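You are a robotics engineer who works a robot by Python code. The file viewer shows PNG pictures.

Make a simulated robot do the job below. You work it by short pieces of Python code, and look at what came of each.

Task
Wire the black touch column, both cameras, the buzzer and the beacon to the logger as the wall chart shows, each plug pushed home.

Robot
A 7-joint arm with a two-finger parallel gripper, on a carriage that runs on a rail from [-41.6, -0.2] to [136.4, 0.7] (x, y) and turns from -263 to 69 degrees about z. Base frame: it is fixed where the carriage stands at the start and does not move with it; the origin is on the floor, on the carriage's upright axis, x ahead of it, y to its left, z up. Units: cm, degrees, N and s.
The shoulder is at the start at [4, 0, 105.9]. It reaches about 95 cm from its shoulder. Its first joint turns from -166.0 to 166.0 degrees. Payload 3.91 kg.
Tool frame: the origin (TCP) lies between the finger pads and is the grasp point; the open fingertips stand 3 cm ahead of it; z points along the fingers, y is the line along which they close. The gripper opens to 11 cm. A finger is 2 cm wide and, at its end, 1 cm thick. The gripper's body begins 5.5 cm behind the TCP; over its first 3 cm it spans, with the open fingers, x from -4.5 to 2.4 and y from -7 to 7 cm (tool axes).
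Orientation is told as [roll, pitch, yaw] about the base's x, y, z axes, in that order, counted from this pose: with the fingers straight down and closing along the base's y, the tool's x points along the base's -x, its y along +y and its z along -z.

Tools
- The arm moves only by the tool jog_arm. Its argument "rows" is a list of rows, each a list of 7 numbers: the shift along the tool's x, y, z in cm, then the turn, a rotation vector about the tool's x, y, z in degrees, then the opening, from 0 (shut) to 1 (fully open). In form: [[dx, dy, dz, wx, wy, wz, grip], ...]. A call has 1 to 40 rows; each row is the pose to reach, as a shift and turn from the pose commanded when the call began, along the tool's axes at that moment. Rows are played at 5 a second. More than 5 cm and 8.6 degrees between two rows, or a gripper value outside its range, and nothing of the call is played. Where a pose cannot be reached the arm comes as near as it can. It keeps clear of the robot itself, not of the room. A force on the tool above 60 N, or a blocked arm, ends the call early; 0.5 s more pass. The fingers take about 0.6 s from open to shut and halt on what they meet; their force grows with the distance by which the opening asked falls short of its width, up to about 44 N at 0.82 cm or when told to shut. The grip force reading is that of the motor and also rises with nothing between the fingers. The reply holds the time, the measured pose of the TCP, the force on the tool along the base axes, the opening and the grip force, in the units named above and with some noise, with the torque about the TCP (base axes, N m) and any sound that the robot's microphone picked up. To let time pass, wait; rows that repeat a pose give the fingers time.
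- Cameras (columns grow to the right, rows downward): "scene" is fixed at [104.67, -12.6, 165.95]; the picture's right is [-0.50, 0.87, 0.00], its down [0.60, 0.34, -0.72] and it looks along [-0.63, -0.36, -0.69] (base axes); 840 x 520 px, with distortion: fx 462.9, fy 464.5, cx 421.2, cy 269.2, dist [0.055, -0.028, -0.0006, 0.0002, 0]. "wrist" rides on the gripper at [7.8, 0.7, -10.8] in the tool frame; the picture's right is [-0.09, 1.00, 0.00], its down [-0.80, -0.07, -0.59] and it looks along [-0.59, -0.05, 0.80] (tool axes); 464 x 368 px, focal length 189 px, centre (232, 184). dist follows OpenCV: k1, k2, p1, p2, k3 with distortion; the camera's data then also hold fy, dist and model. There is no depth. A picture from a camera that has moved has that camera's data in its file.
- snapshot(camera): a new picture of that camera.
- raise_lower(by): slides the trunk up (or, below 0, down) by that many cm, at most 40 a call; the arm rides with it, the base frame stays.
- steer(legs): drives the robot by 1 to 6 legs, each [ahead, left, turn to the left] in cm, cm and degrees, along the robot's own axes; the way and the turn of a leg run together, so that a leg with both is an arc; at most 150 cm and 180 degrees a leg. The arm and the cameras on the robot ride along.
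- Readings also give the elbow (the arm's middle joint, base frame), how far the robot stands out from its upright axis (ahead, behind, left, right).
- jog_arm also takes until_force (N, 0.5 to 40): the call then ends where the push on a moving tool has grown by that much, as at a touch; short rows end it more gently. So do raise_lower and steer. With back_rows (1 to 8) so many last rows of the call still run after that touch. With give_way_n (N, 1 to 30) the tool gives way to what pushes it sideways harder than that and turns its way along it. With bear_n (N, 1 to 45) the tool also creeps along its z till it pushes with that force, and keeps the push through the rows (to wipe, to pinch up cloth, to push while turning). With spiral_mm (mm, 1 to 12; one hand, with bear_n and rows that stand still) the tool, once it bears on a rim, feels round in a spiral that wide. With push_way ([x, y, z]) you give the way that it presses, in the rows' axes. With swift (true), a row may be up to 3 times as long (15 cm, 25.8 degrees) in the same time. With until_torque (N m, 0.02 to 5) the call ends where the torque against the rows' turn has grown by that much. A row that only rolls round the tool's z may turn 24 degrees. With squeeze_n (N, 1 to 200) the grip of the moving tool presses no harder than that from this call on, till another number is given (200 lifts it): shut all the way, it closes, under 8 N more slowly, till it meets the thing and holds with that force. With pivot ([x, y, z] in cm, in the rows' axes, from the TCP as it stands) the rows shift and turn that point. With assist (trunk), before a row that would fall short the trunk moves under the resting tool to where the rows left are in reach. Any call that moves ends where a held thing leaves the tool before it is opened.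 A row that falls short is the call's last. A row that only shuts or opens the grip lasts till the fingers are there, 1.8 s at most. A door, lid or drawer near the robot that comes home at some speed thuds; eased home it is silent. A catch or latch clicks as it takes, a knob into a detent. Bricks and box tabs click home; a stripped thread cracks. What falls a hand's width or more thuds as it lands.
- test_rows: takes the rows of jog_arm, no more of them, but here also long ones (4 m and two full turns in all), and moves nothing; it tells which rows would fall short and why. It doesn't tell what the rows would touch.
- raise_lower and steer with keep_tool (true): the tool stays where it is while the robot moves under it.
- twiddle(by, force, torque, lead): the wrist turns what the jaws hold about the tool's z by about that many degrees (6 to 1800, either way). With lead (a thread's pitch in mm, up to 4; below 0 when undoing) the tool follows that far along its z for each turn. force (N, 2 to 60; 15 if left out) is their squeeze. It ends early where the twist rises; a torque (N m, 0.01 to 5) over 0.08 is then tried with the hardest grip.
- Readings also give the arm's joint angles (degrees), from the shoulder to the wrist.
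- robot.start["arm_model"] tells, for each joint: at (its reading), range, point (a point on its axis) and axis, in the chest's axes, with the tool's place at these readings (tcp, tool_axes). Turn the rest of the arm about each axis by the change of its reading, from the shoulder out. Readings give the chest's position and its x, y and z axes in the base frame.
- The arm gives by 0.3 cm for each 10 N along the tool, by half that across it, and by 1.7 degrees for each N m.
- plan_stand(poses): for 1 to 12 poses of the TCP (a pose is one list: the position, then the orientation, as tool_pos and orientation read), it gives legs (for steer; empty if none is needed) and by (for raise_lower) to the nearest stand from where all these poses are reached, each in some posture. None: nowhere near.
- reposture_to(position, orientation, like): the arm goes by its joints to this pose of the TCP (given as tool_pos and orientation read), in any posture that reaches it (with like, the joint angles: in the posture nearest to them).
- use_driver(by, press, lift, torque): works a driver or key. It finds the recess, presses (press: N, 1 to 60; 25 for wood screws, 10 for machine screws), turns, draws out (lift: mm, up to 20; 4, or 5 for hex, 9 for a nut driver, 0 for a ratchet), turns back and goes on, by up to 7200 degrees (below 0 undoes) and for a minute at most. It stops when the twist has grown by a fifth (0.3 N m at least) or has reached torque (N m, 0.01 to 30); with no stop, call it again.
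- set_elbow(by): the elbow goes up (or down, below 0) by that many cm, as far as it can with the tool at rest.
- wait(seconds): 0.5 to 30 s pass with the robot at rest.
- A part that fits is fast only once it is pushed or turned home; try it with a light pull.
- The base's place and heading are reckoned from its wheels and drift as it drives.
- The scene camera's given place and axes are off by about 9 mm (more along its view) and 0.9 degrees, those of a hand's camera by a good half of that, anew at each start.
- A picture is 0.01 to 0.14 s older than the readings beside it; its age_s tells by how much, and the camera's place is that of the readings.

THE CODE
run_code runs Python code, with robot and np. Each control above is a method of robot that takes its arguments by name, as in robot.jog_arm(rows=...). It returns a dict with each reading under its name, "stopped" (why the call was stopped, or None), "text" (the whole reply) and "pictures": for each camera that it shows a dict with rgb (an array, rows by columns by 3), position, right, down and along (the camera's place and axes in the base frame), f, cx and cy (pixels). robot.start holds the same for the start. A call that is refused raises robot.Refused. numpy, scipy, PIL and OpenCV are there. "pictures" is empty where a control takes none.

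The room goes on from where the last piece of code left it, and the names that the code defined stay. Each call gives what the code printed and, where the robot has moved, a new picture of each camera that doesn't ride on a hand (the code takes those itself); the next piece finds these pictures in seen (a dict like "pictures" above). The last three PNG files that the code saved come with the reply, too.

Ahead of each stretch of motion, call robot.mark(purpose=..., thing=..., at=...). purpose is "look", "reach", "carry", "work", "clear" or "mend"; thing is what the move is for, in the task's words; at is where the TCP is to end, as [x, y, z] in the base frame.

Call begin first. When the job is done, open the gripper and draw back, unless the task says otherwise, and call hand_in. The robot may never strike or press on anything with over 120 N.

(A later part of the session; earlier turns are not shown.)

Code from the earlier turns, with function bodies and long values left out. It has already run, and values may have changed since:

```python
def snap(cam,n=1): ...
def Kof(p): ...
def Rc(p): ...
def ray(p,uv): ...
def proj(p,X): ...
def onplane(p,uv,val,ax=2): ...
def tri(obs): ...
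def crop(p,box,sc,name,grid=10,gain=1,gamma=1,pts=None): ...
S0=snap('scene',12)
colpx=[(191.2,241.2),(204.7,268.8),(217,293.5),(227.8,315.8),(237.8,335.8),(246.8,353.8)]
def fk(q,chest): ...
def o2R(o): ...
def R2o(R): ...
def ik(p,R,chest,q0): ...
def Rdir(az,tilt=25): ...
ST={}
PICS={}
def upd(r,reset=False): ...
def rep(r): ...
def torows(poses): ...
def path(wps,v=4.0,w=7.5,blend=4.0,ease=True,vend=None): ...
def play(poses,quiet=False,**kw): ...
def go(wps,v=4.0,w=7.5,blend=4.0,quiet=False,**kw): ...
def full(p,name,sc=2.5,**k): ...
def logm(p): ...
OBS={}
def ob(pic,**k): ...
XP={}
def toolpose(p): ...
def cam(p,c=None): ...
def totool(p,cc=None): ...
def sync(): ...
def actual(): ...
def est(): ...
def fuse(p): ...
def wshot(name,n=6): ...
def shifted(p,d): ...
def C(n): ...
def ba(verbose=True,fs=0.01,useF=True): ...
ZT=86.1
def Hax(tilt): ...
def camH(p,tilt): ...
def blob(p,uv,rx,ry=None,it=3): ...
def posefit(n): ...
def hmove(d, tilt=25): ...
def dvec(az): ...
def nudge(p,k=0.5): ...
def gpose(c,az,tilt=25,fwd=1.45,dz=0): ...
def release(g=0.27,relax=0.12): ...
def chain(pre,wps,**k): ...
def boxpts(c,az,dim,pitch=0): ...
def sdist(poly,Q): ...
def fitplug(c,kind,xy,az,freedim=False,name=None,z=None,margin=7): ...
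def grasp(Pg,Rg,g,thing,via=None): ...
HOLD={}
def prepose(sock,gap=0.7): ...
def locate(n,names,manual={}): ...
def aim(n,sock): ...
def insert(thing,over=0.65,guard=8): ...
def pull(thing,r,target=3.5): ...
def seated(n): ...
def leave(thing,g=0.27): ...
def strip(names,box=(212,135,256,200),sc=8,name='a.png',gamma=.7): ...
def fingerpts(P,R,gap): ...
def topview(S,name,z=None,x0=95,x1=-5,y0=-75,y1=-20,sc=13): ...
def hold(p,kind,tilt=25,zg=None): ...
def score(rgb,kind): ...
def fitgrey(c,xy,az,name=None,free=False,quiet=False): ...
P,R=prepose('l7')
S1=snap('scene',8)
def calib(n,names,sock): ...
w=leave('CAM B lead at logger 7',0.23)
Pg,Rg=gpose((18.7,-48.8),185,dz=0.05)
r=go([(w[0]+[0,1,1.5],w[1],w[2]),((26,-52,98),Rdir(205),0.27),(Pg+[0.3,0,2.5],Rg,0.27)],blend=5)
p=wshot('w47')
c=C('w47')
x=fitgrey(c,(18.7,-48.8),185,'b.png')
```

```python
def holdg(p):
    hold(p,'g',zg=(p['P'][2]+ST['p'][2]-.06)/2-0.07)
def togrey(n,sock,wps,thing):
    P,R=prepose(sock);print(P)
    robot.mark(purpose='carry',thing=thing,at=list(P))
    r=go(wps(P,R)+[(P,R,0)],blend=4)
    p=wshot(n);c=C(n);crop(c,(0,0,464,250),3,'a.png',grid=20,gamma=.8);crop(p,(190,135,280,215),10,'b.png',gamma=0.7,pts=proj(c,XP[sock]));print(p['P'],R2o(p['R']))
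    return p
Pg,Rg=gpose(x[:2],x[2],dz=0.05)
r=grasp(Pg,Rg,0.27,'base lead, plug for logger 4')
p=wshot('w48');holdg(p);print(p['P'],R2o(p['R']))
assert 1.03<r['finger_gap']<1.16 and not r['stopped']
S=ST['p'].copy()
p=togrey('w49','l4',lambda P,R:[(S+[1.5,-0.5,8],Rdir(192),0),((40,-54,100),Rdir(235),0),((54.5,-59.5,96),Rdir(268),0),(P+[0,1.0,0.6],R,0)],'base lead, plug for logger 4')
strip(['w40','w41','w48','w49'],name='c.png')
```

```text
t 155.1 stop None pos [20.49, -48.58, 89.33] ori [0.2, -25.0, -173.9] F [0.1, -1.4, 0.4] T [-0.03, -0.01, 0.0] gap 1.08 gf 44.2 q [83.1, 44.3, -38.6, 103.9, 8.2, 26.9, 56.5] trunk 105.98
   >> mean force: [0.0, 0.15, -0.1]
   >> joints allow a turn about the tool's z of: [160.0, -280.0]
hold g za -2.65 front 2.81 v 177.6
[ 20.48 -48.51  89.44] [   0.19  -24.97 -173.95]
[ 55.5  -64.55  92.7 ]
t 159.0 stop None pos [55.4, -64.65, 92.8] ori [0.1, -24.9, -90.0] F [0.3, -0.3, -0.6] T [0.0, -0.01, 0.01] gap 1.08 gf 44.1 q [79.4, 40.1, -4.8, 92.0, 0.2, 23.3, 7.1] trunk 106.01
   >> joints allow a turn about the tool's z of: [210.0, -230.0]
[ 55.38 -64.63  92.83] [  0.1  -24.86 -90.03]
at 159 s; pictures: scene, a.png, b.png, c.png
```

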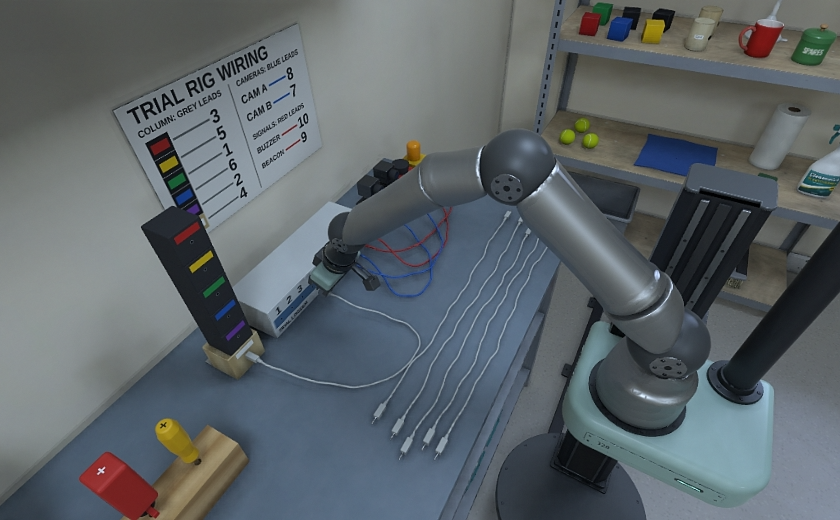

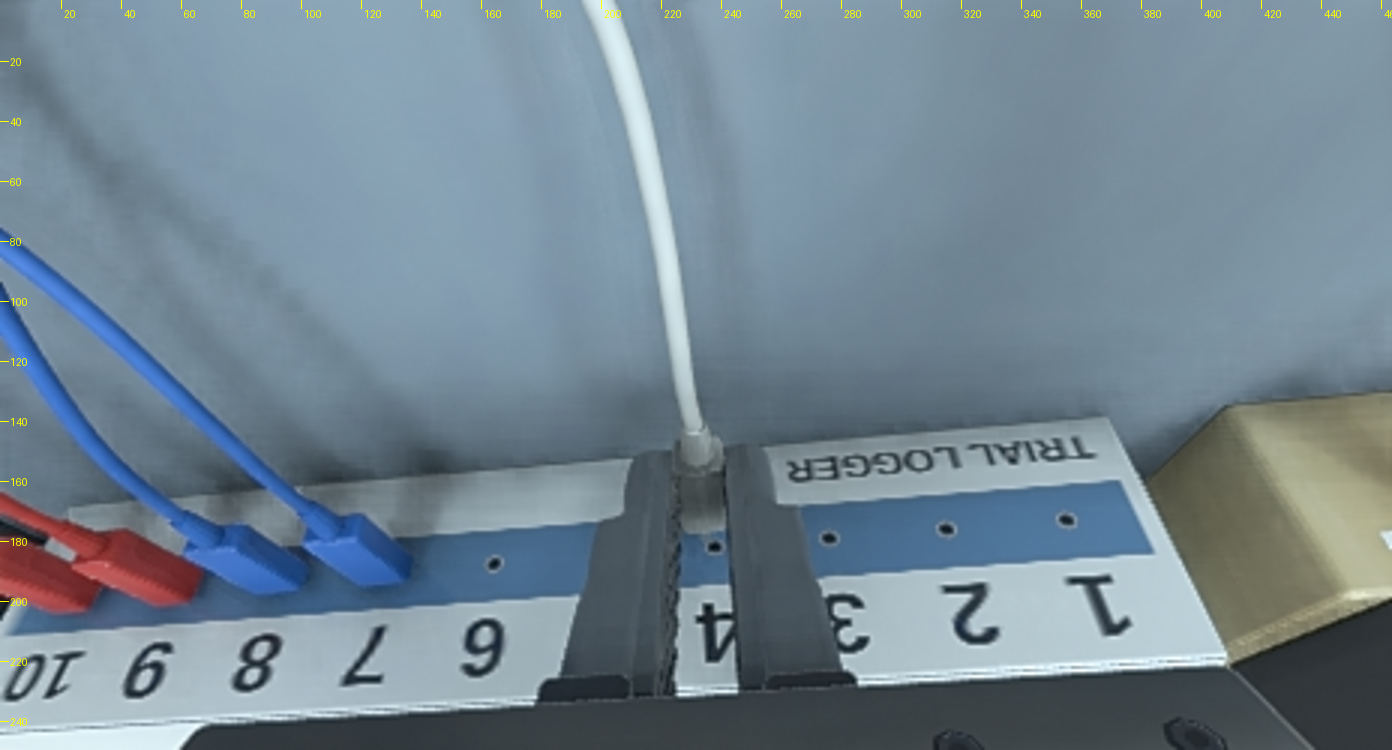

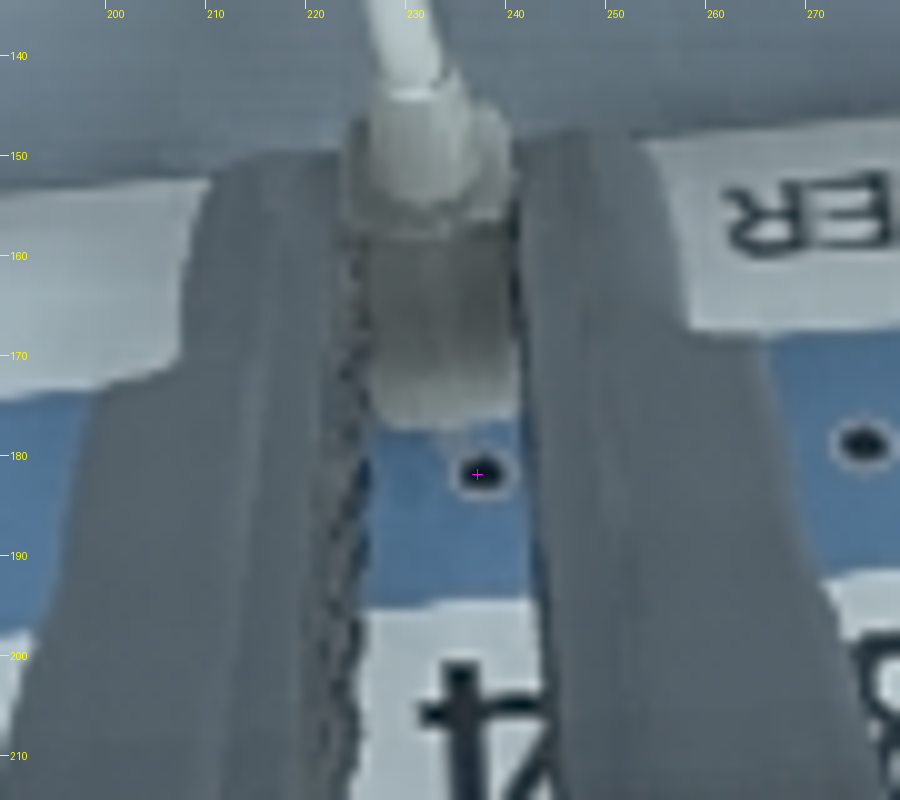

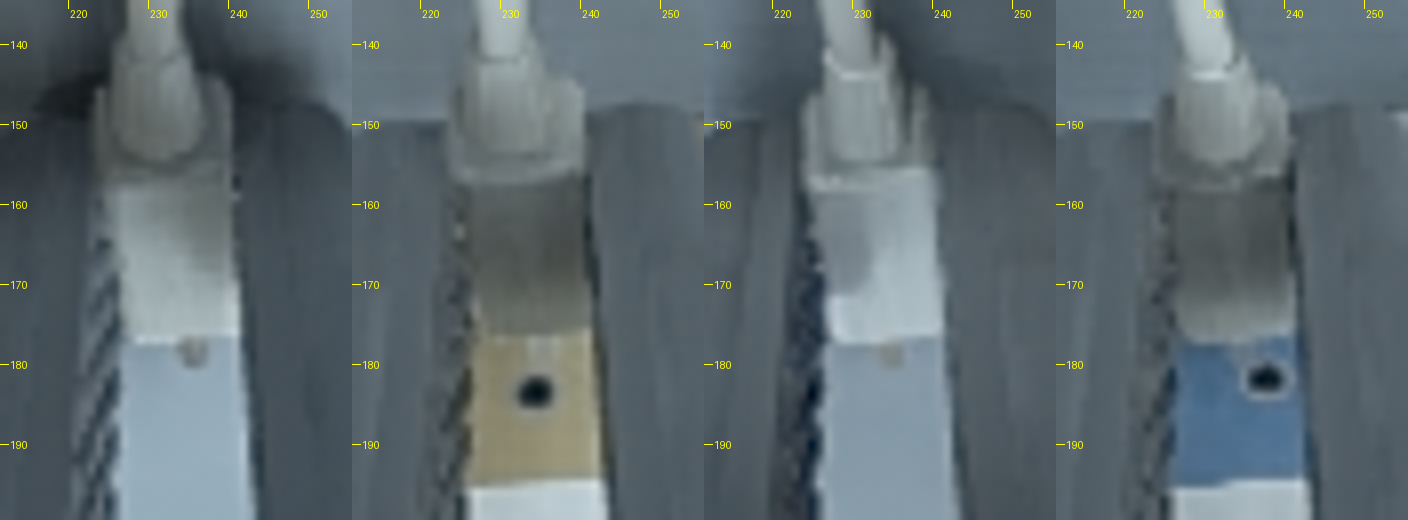

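```python
HOLD.update(za=-2.63,front=2.68,lat=-0.02)
locate('w49',['l6','l2','l1'],dict(l4=(237.7,181.8)));aim('w49','l4')
r=insert('base lead, plug into logger 4',guard=10)
if 'snap' in r['text']: r=pull('base lead at logger 4',r,5)
p=seated('w50');print(p['P']-PICS['w49']['P'])
calib('w50',['l6','l2','l1'],'l4')
S1=snap('scene',8);topview(S1,'a.png')
```

```text
locate [-0.04  0.07  0.04 -0.    0.01  0.  ] {'l6': (array([164.3, 187.5]), array([-0.2,  0. ])), 'l2': (array([315., 176.]), array([ 0. , -0.1])), 'l1': (array([355.1, 173. ]), array([ 0.1, -0. ])), 'l4': (array([237.7, 181.8]), array([-0. ,  0.1]))}
socket in plug axes [ 4.9   0.15 -2.82] left 0.17 up -0.19 travel 2.22
t 163.2 stop None pos [55.55, -66.58, 92.75] ori [-0.4, -24.1, -90.0] F [-4.5, 23.4, 7.7] T [0.34, 0.07, -0.02] gap 1.05 gf 44.0 q [79.3, 43.4, -5.0, 85.7, 0.4, 27.2, 7.1] trunk 106.08
   >> joints allow a turn about the tool's z of: [210.0, -220.0]
   >> heard: snap
t 164.3 stop None pos [55.58, -66.59, 92.71] ori [-0.2, -25.4, -90.1] F [-2.1, 0.3, 2.4] T [-0.04, 0.02, -0.03] gap 1.05 gf 44.5 q [79.1, 42.6, -5.2, 87.5, 0.3, 24.9, 7.3] trunk 105.85
   >> mean force: [-1.58, -0.39, 3.07]
   >> joints allow a turn about the tool's z of: [210.0, -220.0]
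[ 0.19 -2.01 -0.14]
locate [-0.03  0.11  0.03  0.    0.    0.  ] {'l6': (array([152.8, 178.2]), array([-0.2,  0. ])), 'l2': (array([320.9, 165.2]), array([-0. , -0.1])), 'l1': (array([366. , 161.5]), array([0.1, 0.1]))}
w50 l4 socket in plug axes when seated [ 2.91 -0.03 -2.69]
at 164 s; pictures: scene, b.png, a.png
```

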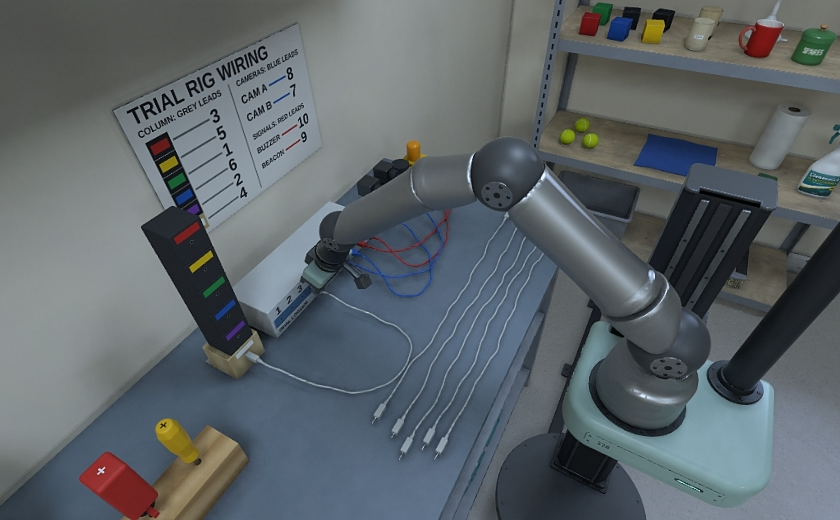

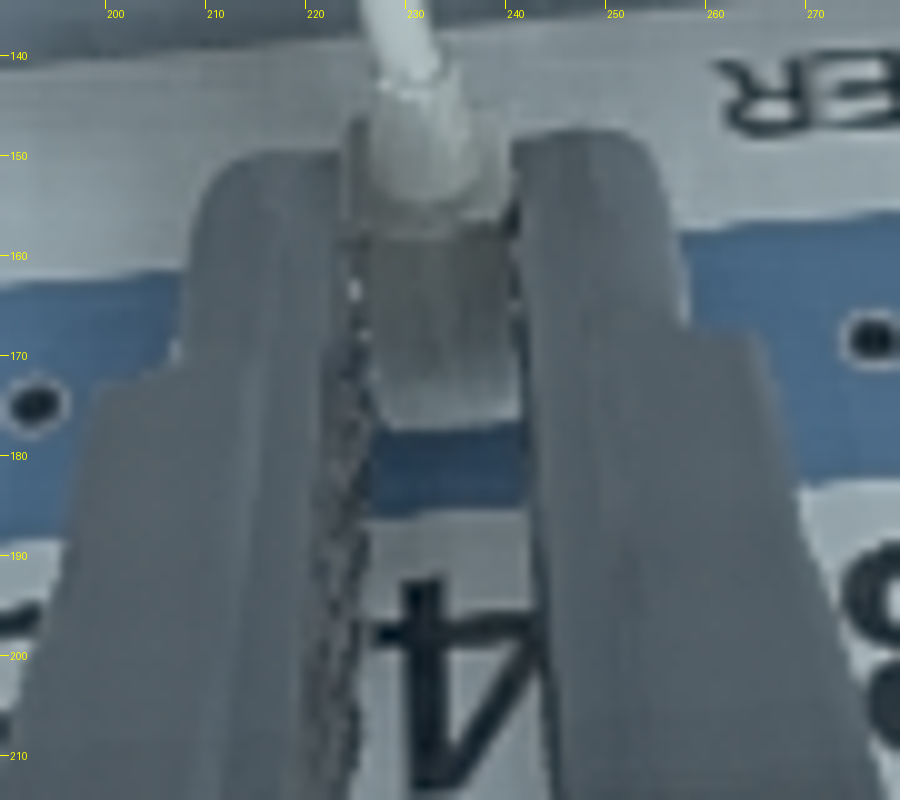

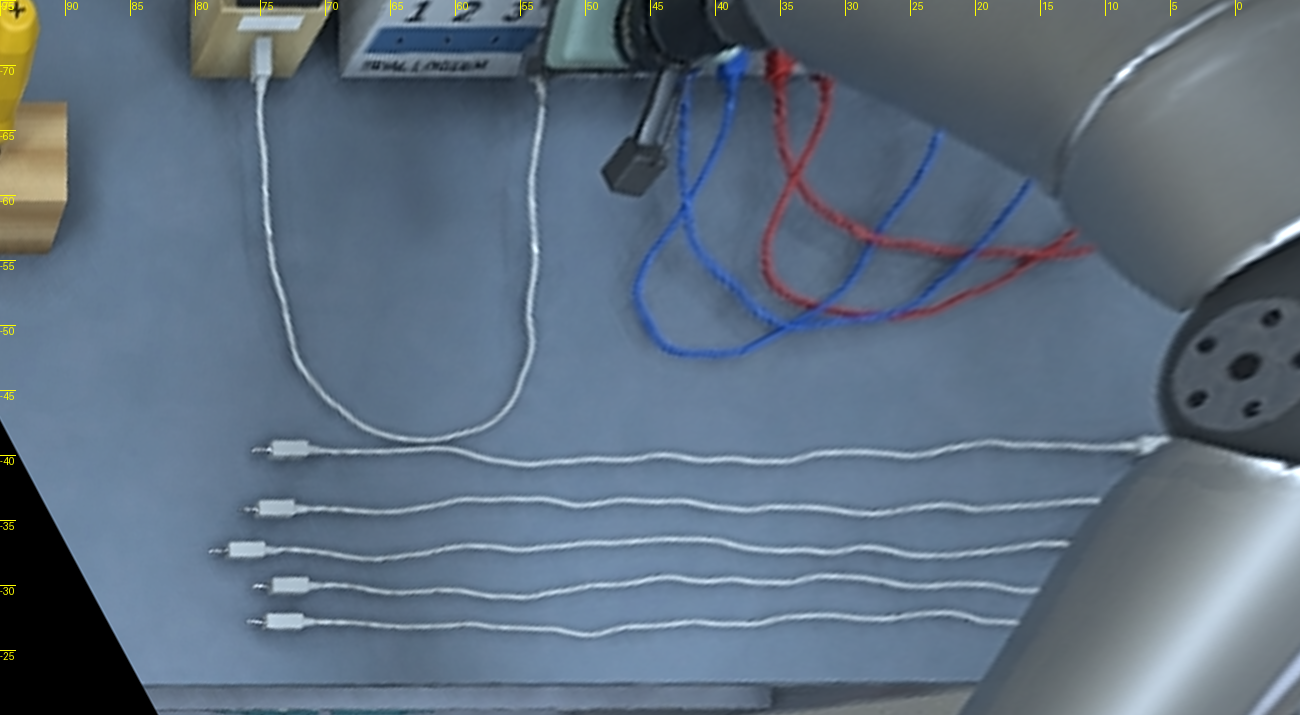

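```python
def pull(thing,r,target=3.8):
    fw=np.array([0,-1.,0]);F=r['wrist_force'][1];P=ST['p'].copy();R=ST['R'];d=0.043*(F+target)
    robot.mark(purpose='work',thing=thing+', light pull',at=list(ST['mp']))
    return play([(P-fw*x,R,0) for x in (d*.4,d*.8,d,d,d)])
def holdg(p): hold(p,'g',zg=(p['P'][2]+ST['p'][2]-.06)/2-0.03)
def check(wps,**k):
    ps=path(wps,**k);t=robot.test_rows(rows=torows(ps[:40]));print(len(ps),t['text'][:400]);return t
r=play([(ST['p']+[0,0.13,0],ST['R'],0)]*3)
assert r['wrist_force'][1]<-1.5
w=leave('base lead at logger 4',0.23)
Pg,Rg=gpose((72.8,-40.5),360,dz=0.05)
wps=[(w[0]+[0,1,1.5],w[1],w[2]),((68,-44,97),Rdir(345),0.25),(Pg+[-0.3,0,2.5],Rg,0.25)]
check(wps,blend=5)
robot.mark(purpose='reach',thing='grey lead, plug for the purple socket',at=list(Pg+[-0.3,0,2.5]))
r=go(wps,blend=5)
p=wshot('w51');nudge(p,.7)
c=C('w51');full(p,'a.png',3,gamma=.8)
x=fitgrey(c,(72.8,-40.5),360,'b.png')
```

```text
t 165.0 stop None pos [55.59, -66.58, 92.7] ori [-0.1, -25.5, -90.1] F [-2.9, -3.3, 0.4] T [-0.09, 0.1, -0.07] gap 1.05 gf 43.6 q [79.0, 42.5, -5.4, 87.7, 0.3, 24.7, 7.4] trunk 105.85
   >> mean force: [-2.07, -3.9, 1.14]
   >> joints allow a turn about the tool's z of: [210.0, -220.0]
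16 every row is in reach
t 169.3 stop None pos [70.87, -40.6, 91.94] ori [0.1, -25.4, 0.0] F [-0.3, 0.1, 0.8] T [-0.03, 0.0, -0.02] gap 2.67 gf 0.0 q [110.3, 35.0, 47.6, 120.8, -3.0, 25.1, -68.0] trunk 105.81
   >> joints allow a turn about the tool's z of: [290.0, -160.0]
cmd offset [-0.15 -0.06  0.15] [ 0.07 -0.29 -0.06]
grey fit [ 72.99 -40.38 360.38] rms 0.133
at 169 s; pictures: scene, a.png, b.png
```

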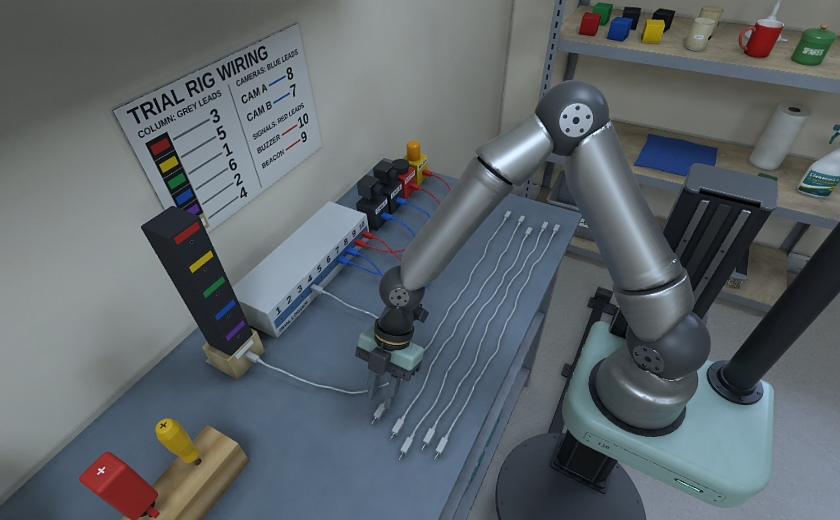

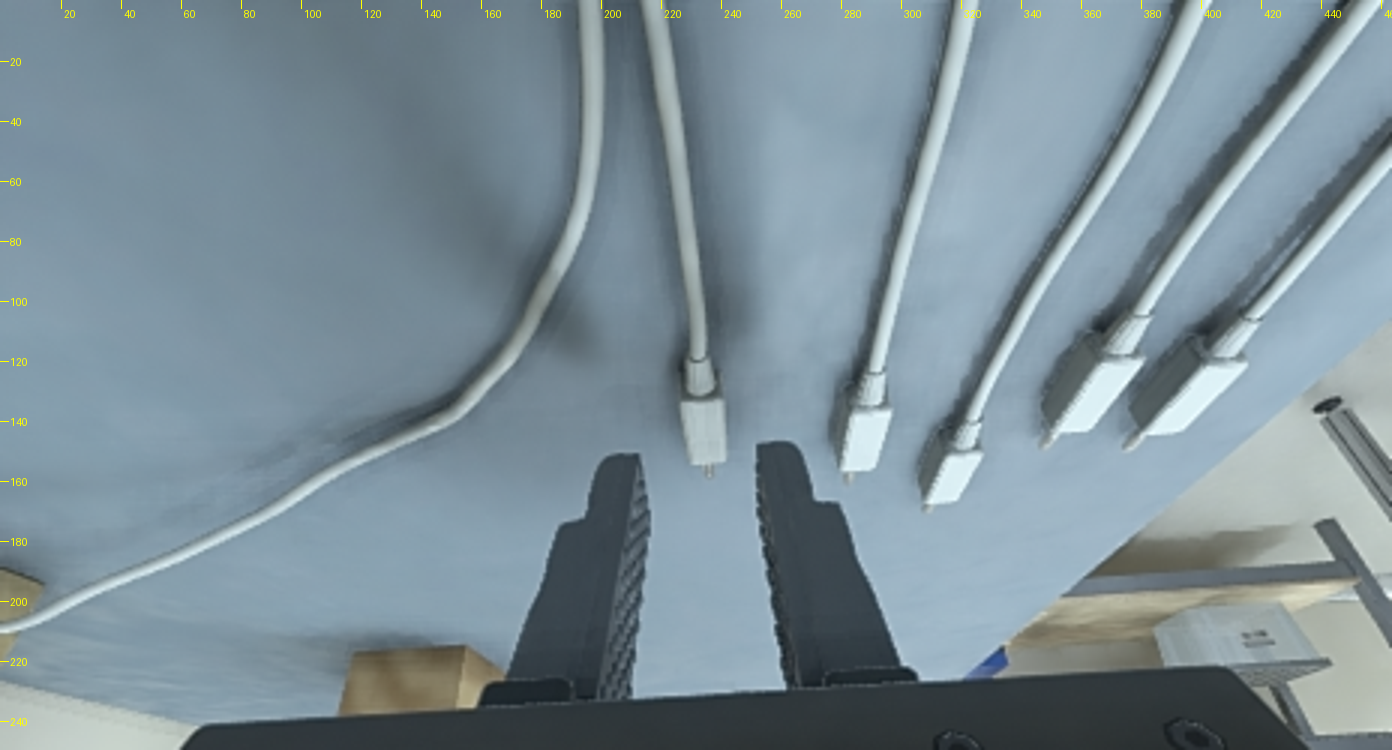

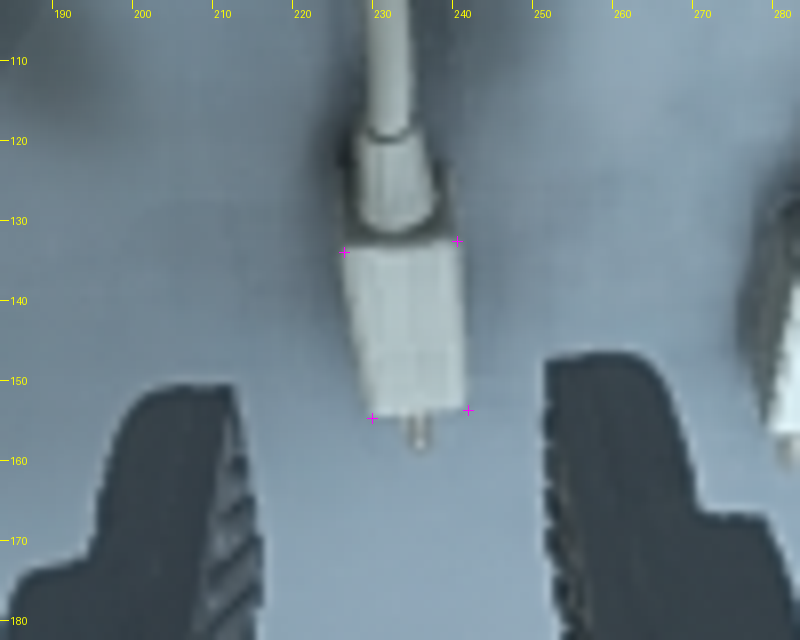

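```python
for i,n in enumerate(['cp','cb','cg','cy','cr']): XP[n]=np.array([76.25,-69.35,96.05+6*i])
for n,xy in dict(g2a=(73.9,-35.9),g3a=(76.1,-32.7),g4a=(72.8,-30),g5a=(73.2,-27.2)).items(): print(n,end=' ');fitgrey(c,xy,360)
Pg,Rg=gpose(x[:2]-[.05,0],x[2],dz=0.05)
r=grasp(Pg,Rg,0.25,'grey lead, plug for the purple socket')
p=wshot('w52');holdg(p);print(p['P'],R2o(p['R']))
assert 1.03<r['finger_gap']<1.16 and not r['stopped']
S=ST['p'].copy()
p=togrey('w53','cp',lambda P,R:[(S+[1,-1,7],Rdir(350),0),((76,-58,P[2]+.5),Rdir(275),0)],'grey lead, plug for the purple socket')
strip(['w48','w49','w52','w53'],name='c.png')
```

```text
g2a grey fit [ 73.96 -35.81 361.23] rms 0.116
g3a grey fit [ 76.27 -32.57 361.29] rms 0.125
g4a grey fit [ 72.9  -29.85 361.11] rms 0.125
g5a grey fit [ 73.34 -27.05 360.81] rms 0.112
t 171.4 stop None pos [71.49, -40.58, 89.11] ori [-0.3, -24.8, 0.5] F [-0.9, 0.5, -0.3] T [-0.02, 0.03, -0.03] gap 1.06 gf 44.2 q [106.5, 37.9, 44.1, 120.7, -5.0, 21.7, -67.3] trunk 105.81
   >> mean force: [0.2, -0.06, 0.04]
   >> joints allow a turn about the tool's z of: [300.0, -160.0]
hold g za -2.58 front 2.68 v 177.6
[ 71.52 -40.55  89.22] [ -0.28 -24.81   0.48]
[ 76.25 -64.57  98.63]
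t 175.1 stop None pos [76.38, -64.62, 98.61] ori [0.1, -25.2, -89.9] F [0.6, 0.1, 0.3] T [0.0, 0.01, 0.0] gap 1.06 gf 43.9 q [55.4, 44.5, -13.4, 74.0, -2.5, 39.4, 28.0] trunk 105.81
   >> joints allow a turn about the tool's z of: [180.0, -230.0]
[ 76.42 -64.62  98.67] [  0.1  -25.2  -89.93]
at 175 s; pictures: scene, a.png, b.png, c.png
```

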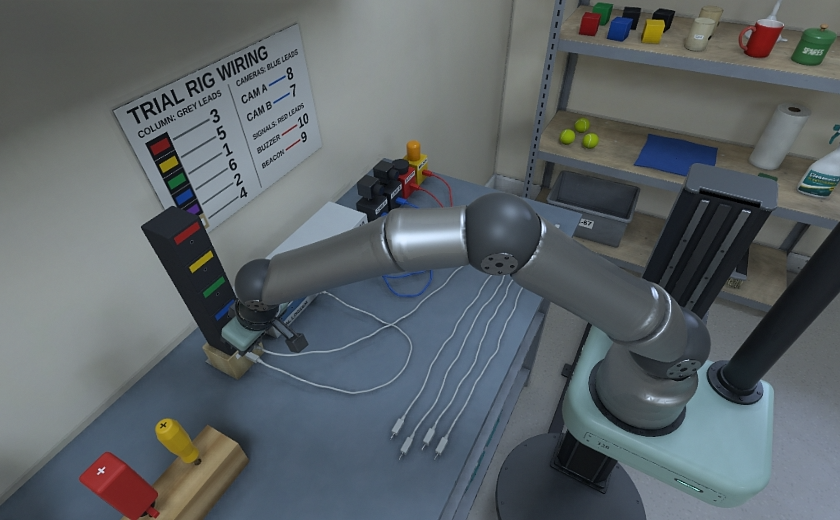

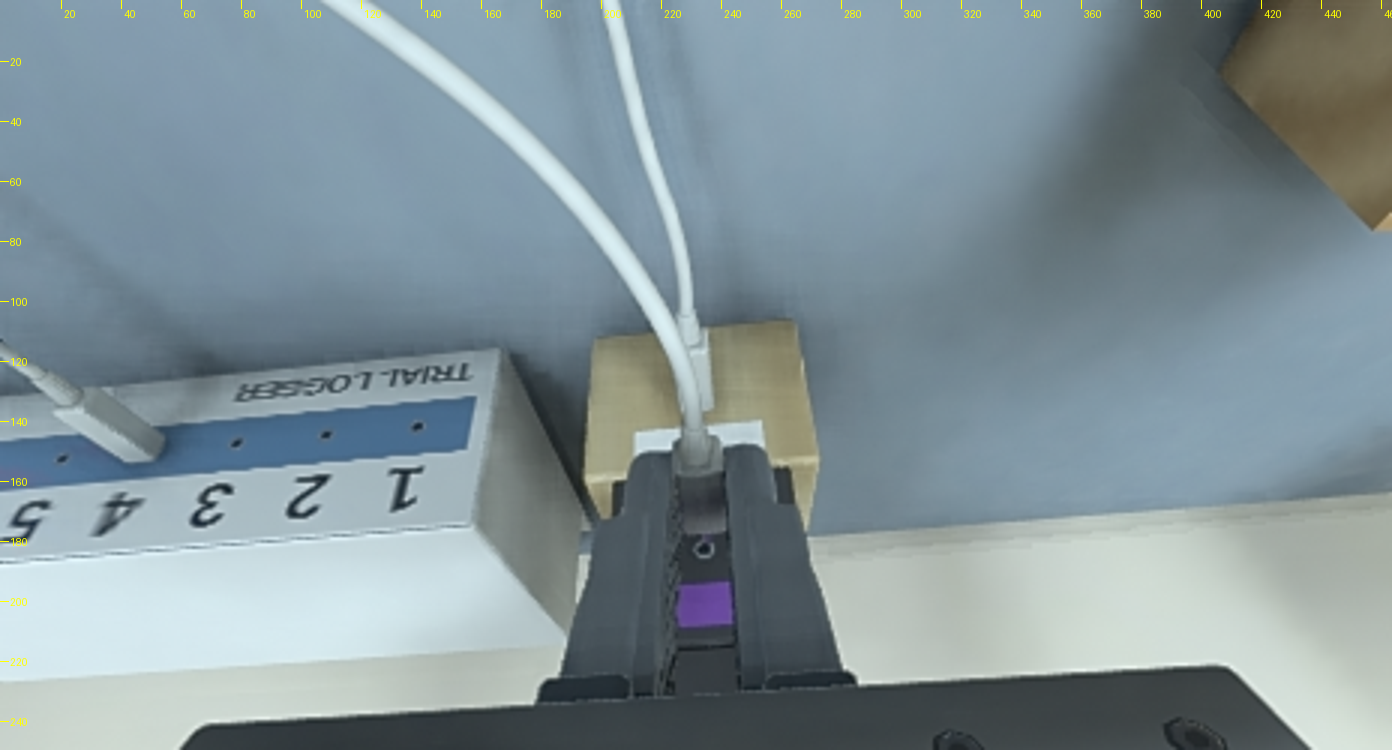

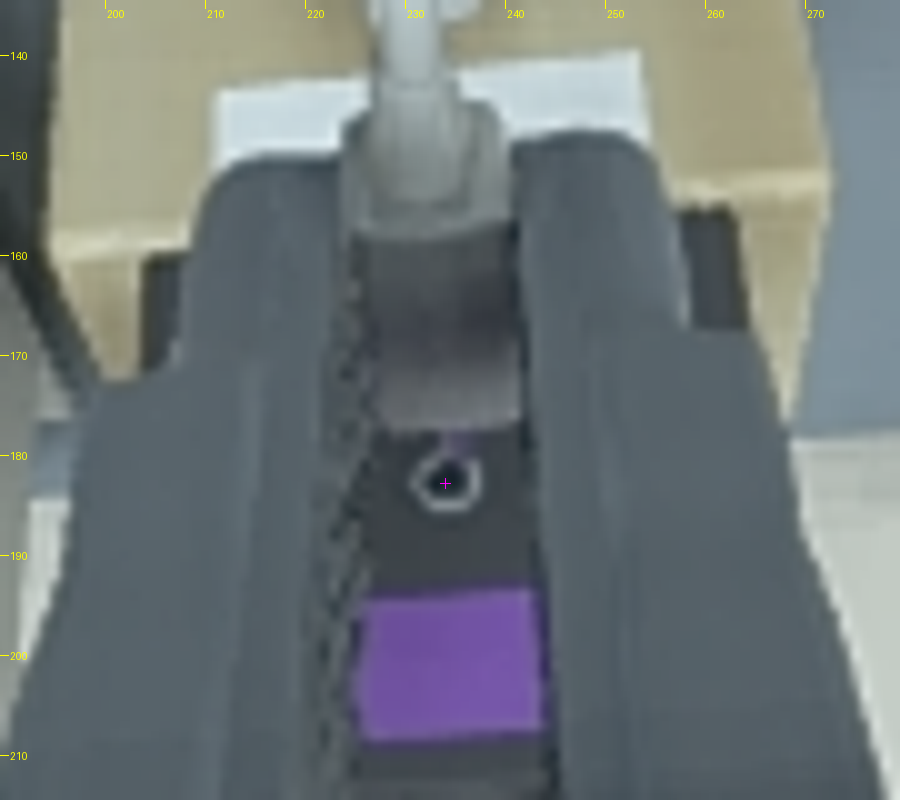

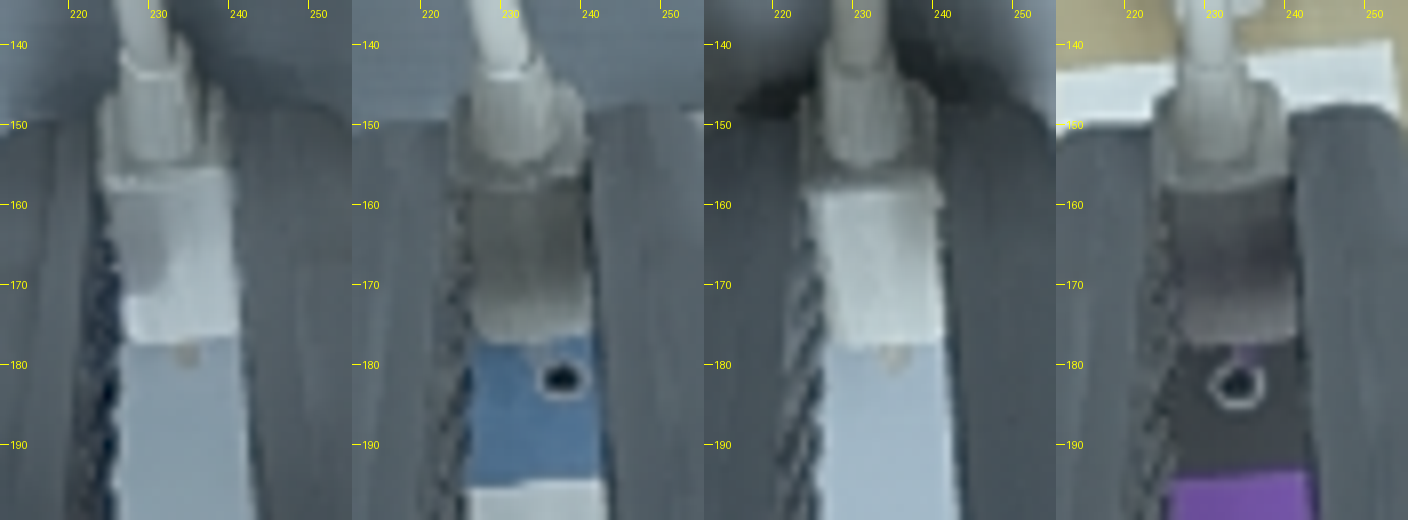

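```python
locate('w53',['l1','l2','l3','l5']);c=C('w53')
e=onplane(c,(266,152.8),XP['cw'][1],1);print('base top edge',e,'column foot',onplane(c,(260,155.5),e[2]),onplane(c,(206,159.8),e[2]))
uv=(234.3,182.4)
print(onplane(c,uv,96.08),onplane(c,uv,-69.58,1),tri([(c,uv),(cam(S0),colpx[4])]))
for k,u in zip(['cr','cy','cg','cb','cp'],colpx): print(k,onplane(cam(S0),u,-69.55,1))
print(onplane(cam(S0),colpx[5],-69.29,1))
```

```text
locate [-0.02  0.    0.01 -0.    0.01  0.01] {'l1': (array([138.8, 141.7]), array([ 0., -0.])), 'l2': (array([108.3, 144.5]), array([-0. , -0.1])), 'l3': (array([ 78.5, 147.3]), array([-0.1,  0. ])), 'l5': (array([ 20.4, 152.5]), array([0.1, 0. ]))}
base top edge [ 79.5  -69.29  93.02] column foot [ 78.94 -69.66  93.02] [ 73.5  -69.65  93.02]
[ 76.26 -69.22  96.08] [ 76.25 -69.58  95.89] (array([ 76.27, -69.34,  96.  ]), [np.float64(0.1778784190199013), np.float64(0.05899562320953581)])
cr [ 76.17 -69.55 119.78]
cy [ 76.2  -69.55 113.8 ]
cg [ 76.18 -69.55 107.77]
cb [ 76.21 -69.55 101.76]
cp [ 76.17 -69.55  95.74]
[ 76.27 -69.29  90.11]
at 175 s; pictures: none, as the robot has not moved
```

```python
XP['cp']=onplane(c,uv,-69.43,1);ob('w53',cp=uv)
HOLD.update(lat=0.0,za=-2.61,front=2.74);aim('w53','cp')
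r=insert('grey lead, plug into the purple socket',guard=10)
if 'snap' in r['text']: r=pull('grey lead at the purple socket',r)
p=seated('w54');print(p['P']-PICS['w53']['P'])
calib('w54',['l1','l2','l3'],'cp')
S1=snap('scene',8);topview(S1,'a.png')
```

```text
socket in plug axes [ 4.8  -0.16 -2.73] left -0.16 up -0.12 travel 2.06
t 179.2 stop None pos [76.32, -66.79, 98.66] ori [-0.5, -24.1, -90.2] F [-3.6, 20.9, 4.9] T [0.31, 0.13, -0.03] gap 1.06 gf 44.0 q [57.3, 48.5, -12.7, 66.4, -1.6, 44.4, 26.8] trunk 105.96
   >> joints allow a turn about the tool's z of: [170.0, -230.0]
   >> heard: snap
t 180.3 stop None pos [76.22, -66.76, 98.56] ori [-0.1, -25.4, -90.2] F [2.5, -7.8, 1.0] T [-0.22, -0.04, 0.05] gap 1.06 gf 43.8 q [56.7, 47.3, -13.2, 68.9, -1.9, 41.5, 27.3] trunk 105.99
   >> mean force: [1.36, -7.53, 0.68]
   >> joints allow a turn about the tool's z of: [170.0, -230.0]
[-0.16 -2.05 -0.07]
locate [-0.01  0.05 -0.03  0.01 -0.01 -0.01] {'l1': (array([130.3, 129.3]), array([ 0., -0.])), 'l2': (array([ 97.4, 132.5]), array([-0., -0.])), 'l3': (array([ 65.2, 135.8]), array([-0., -0.]))}
w54 cp socket in plug axes when seated [ 2.8   0.01 -2.62]
at 180 s; pictures: scene, b.png, a.png
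```

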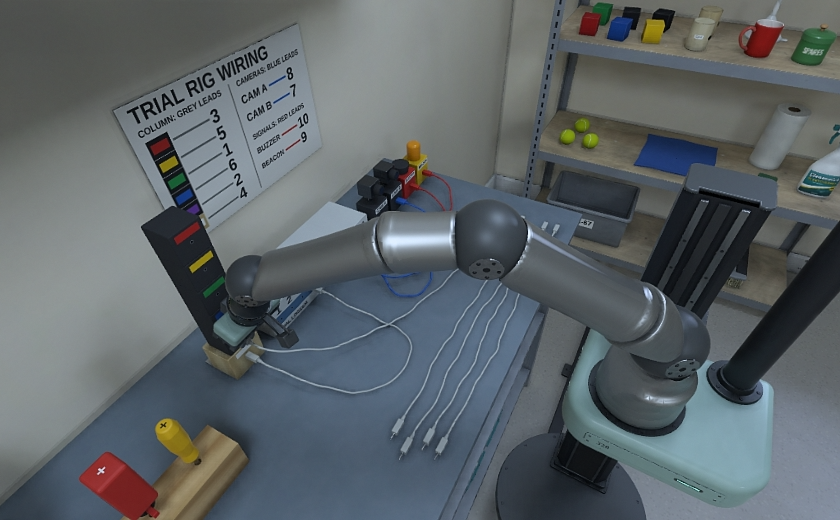

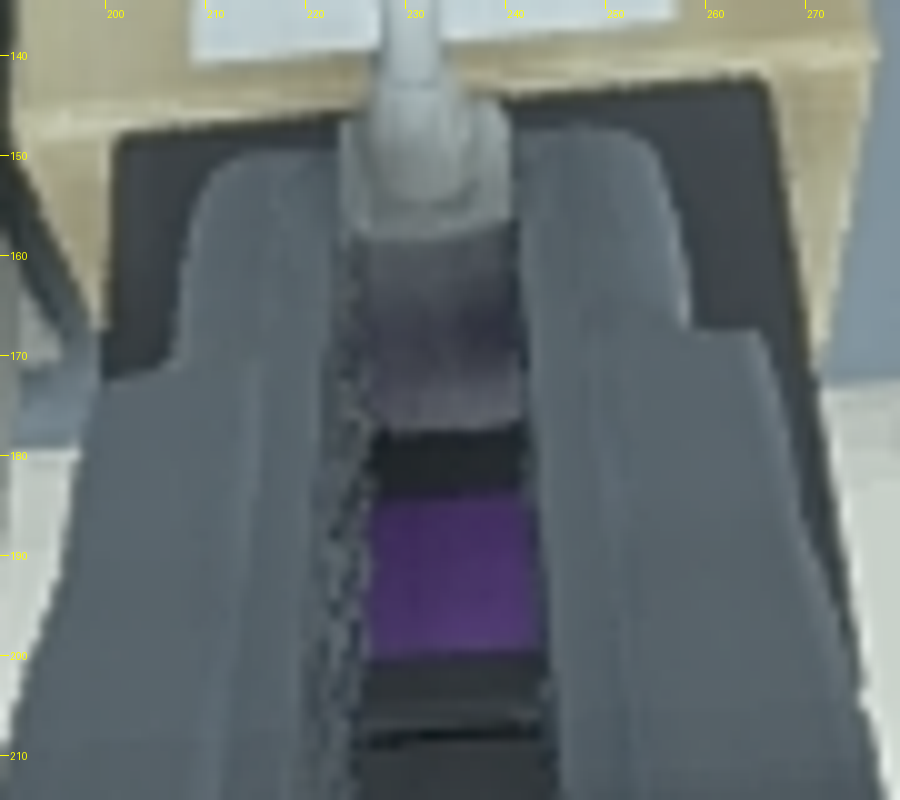

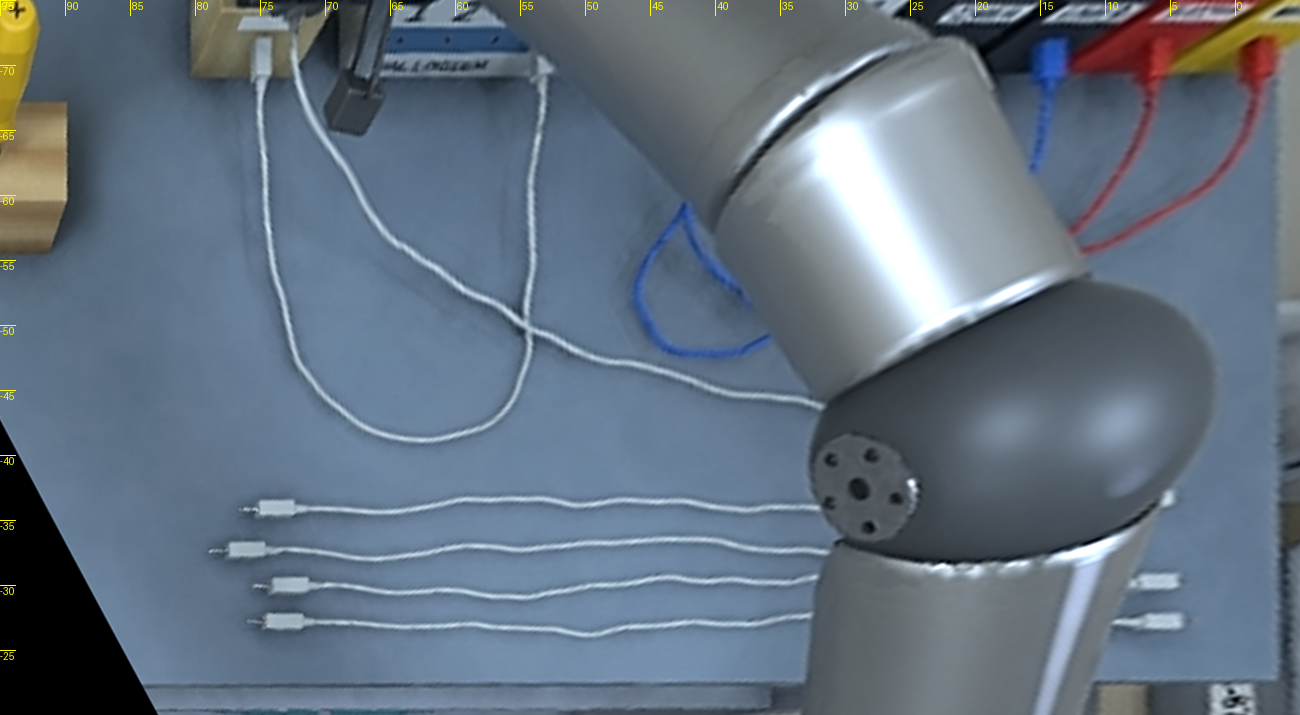

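```python
def leave(thing,g=0.27):
    robot.mark(purpose='clear',thing=thing,at=list(ST['p']+[0,2.0,3.5]))
    F=ST['r']['wrist_force'][1]
    P=ST['p']+[0,float(np.clip(F*0.035,-.3,0)),0];R=ST['R']
    play([(P,R,g*.7),(P,R,g)],quiet=True)
    return P+[0,2.0,3.5],R,g
w=leave('grey lead at the purple socket',0.25)
Pg,Rg=gpose((21,-42.2),175,dz=0.05)
wps=[(w[0]+[0,2,0.5],w[1],w[2]),((32,-44,99),Rdir(195),0.25),(Pg+[1.5,0,4.2],Rg,0.25)]
check(wps,blend=6)
robot.mark(purpose='reach',thing='purple lead, plug for logger 2',at=list(wps[-1][0]))
r=go(wps,blend=6)
p=wshot('w55');nudge(p,.7)
c=C('w55');full(p,'a.png',3,gamma=.8)
```

```text
19 every row is in reach
t 185.3 stop None pos [24.28, -42.51, 93.56] ori [-0.1, -25.1, 175.1] F [0.7, 0.0, 0.2] T [0.01, 0.0, -0.03] gap 2.77 gf 0.0 q [72.4, 36.2, -47.0, 114.0, 3.0, 31.8, 70.6] trunk 105.99
   >> joints allow a turn about the tool's z of: [150.0, -290.0]
cmd offset [ 0.3  -0.13  0.05] [0.07 0.07 0.08]
at 185 s; pictures: scene, a.png
```

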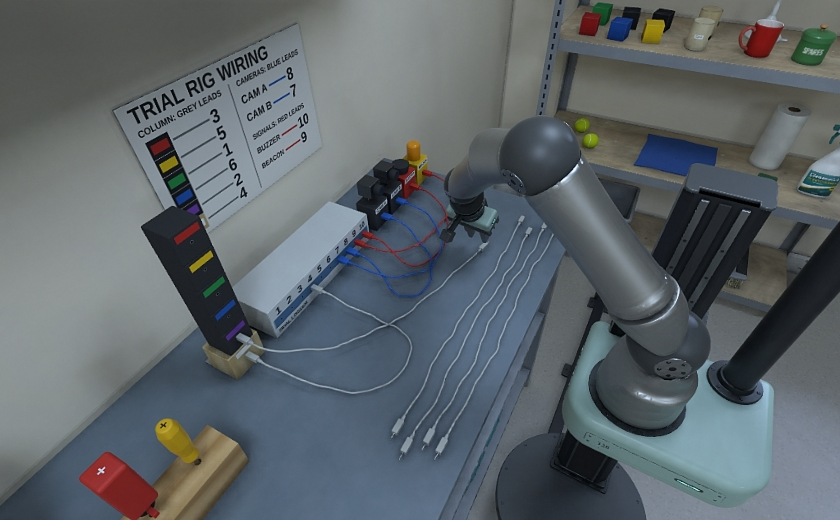

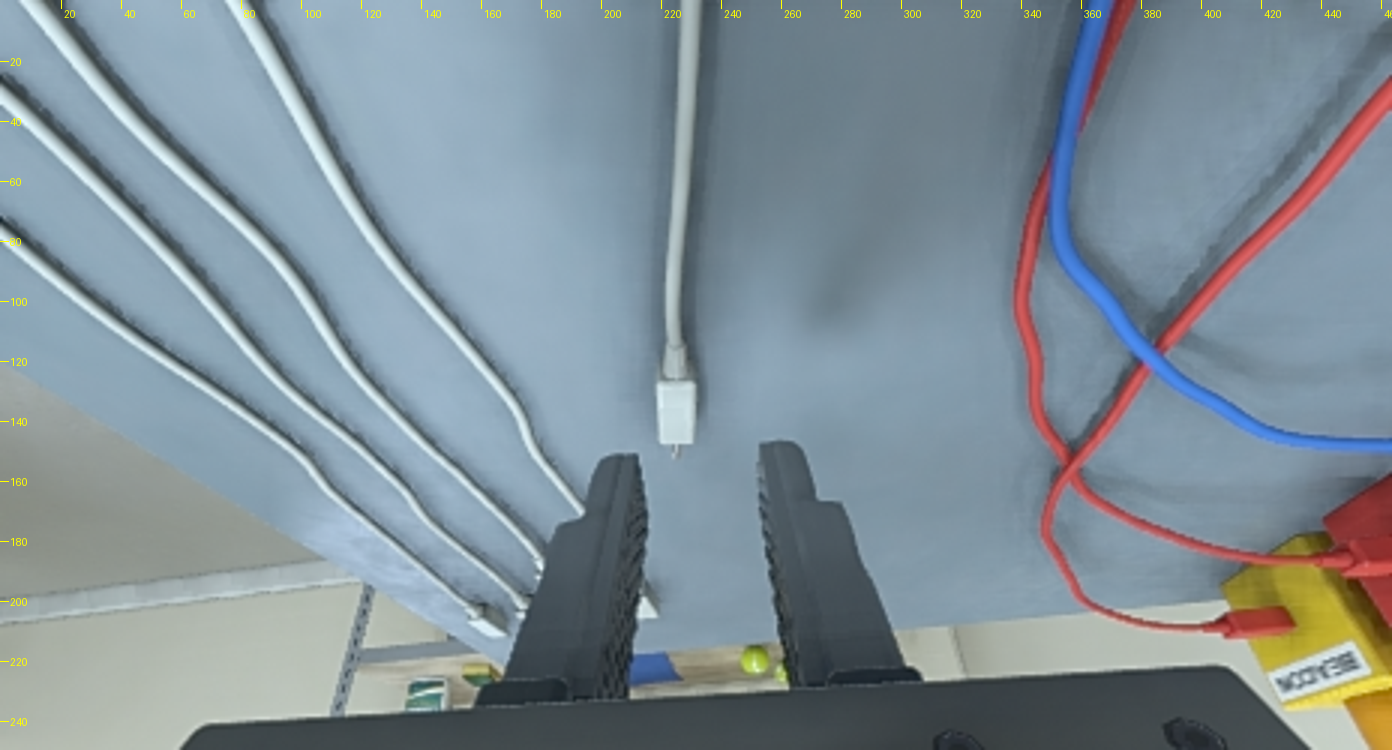

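```python
X=onplane(c,(225,137),ZT+1.06);x=fitgrey(c,X[:2],171)
Pg,Rg=gpose(x[:2],x[2],dz=0.05)
r=grasp(Pg,Rg,0.25,'purple lead, plug for logger 2',via=[(Pg+[0,0,1.8],Rg,.25)])
p=wshot('w56');holdg(p);print(p['P'],R2o(p['R']))
assert 1.03<r['finger_gap']<1.16 and not r['stopped']
S=ST['p'].copy()
p=togrey('w57','l2',lambda P,R:[(S+[2,-0.8,8],Rdir(182),0),((45,-52,101),Rdir(232),0),((61.5,-59.5,97),Rdir(268),0),(P+[0,1.0,0.6],R,0)],'purple lead, plug for logger 2')
strip(['w48','w52','w56','w57'],name='c.png')
```

```text
grey fit [ 21.39 -41.45 168.88] rms 0.108
t 188.3 stop None pos [22.74, -41.57, 89.26] ori [-0.2, -25.1, 169.0] F [-0.2, 0.3, 0.8] T [-0.01, 0.0, 0.01] gap 1.09 gf 44.2 q [75.9, 42.1, -45.0, 113.5, 7.3, 29.3, 73.2] trunk 105.98
   >> mean force: [-0.44, 0.02, -0.47]
   >> joints allow a turn about the tool's z of: [150.0, -300.0]
hold g za -2.63 front 2.78 v 177.6
[ 22.8  -41.59  89.33] [ -0.17 -25.09 168.9 ]
[ 62.51 -64.55  92.66]
t 192.4 stop None pos [62.48, -64.51, 92.58] ori [-0.2, -25.1, -90.0] F [-0.1, -0.1, -0.5] T [0.01, 0.01, 0.01] gap 1.09 gf 44.3 q [70.7, 41.7, -7.4, 89.5, -3.0, 24.8, 16.9] trunk 106.04
   >> joints allow a turn about the tool's z of: [200.0, -230.0]
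[ 62.43 -64.48  92.6 ] [ -0.05 -25.02 -90.03]
at 192 s; pictures: scene, a.png, b.png, c.png
```

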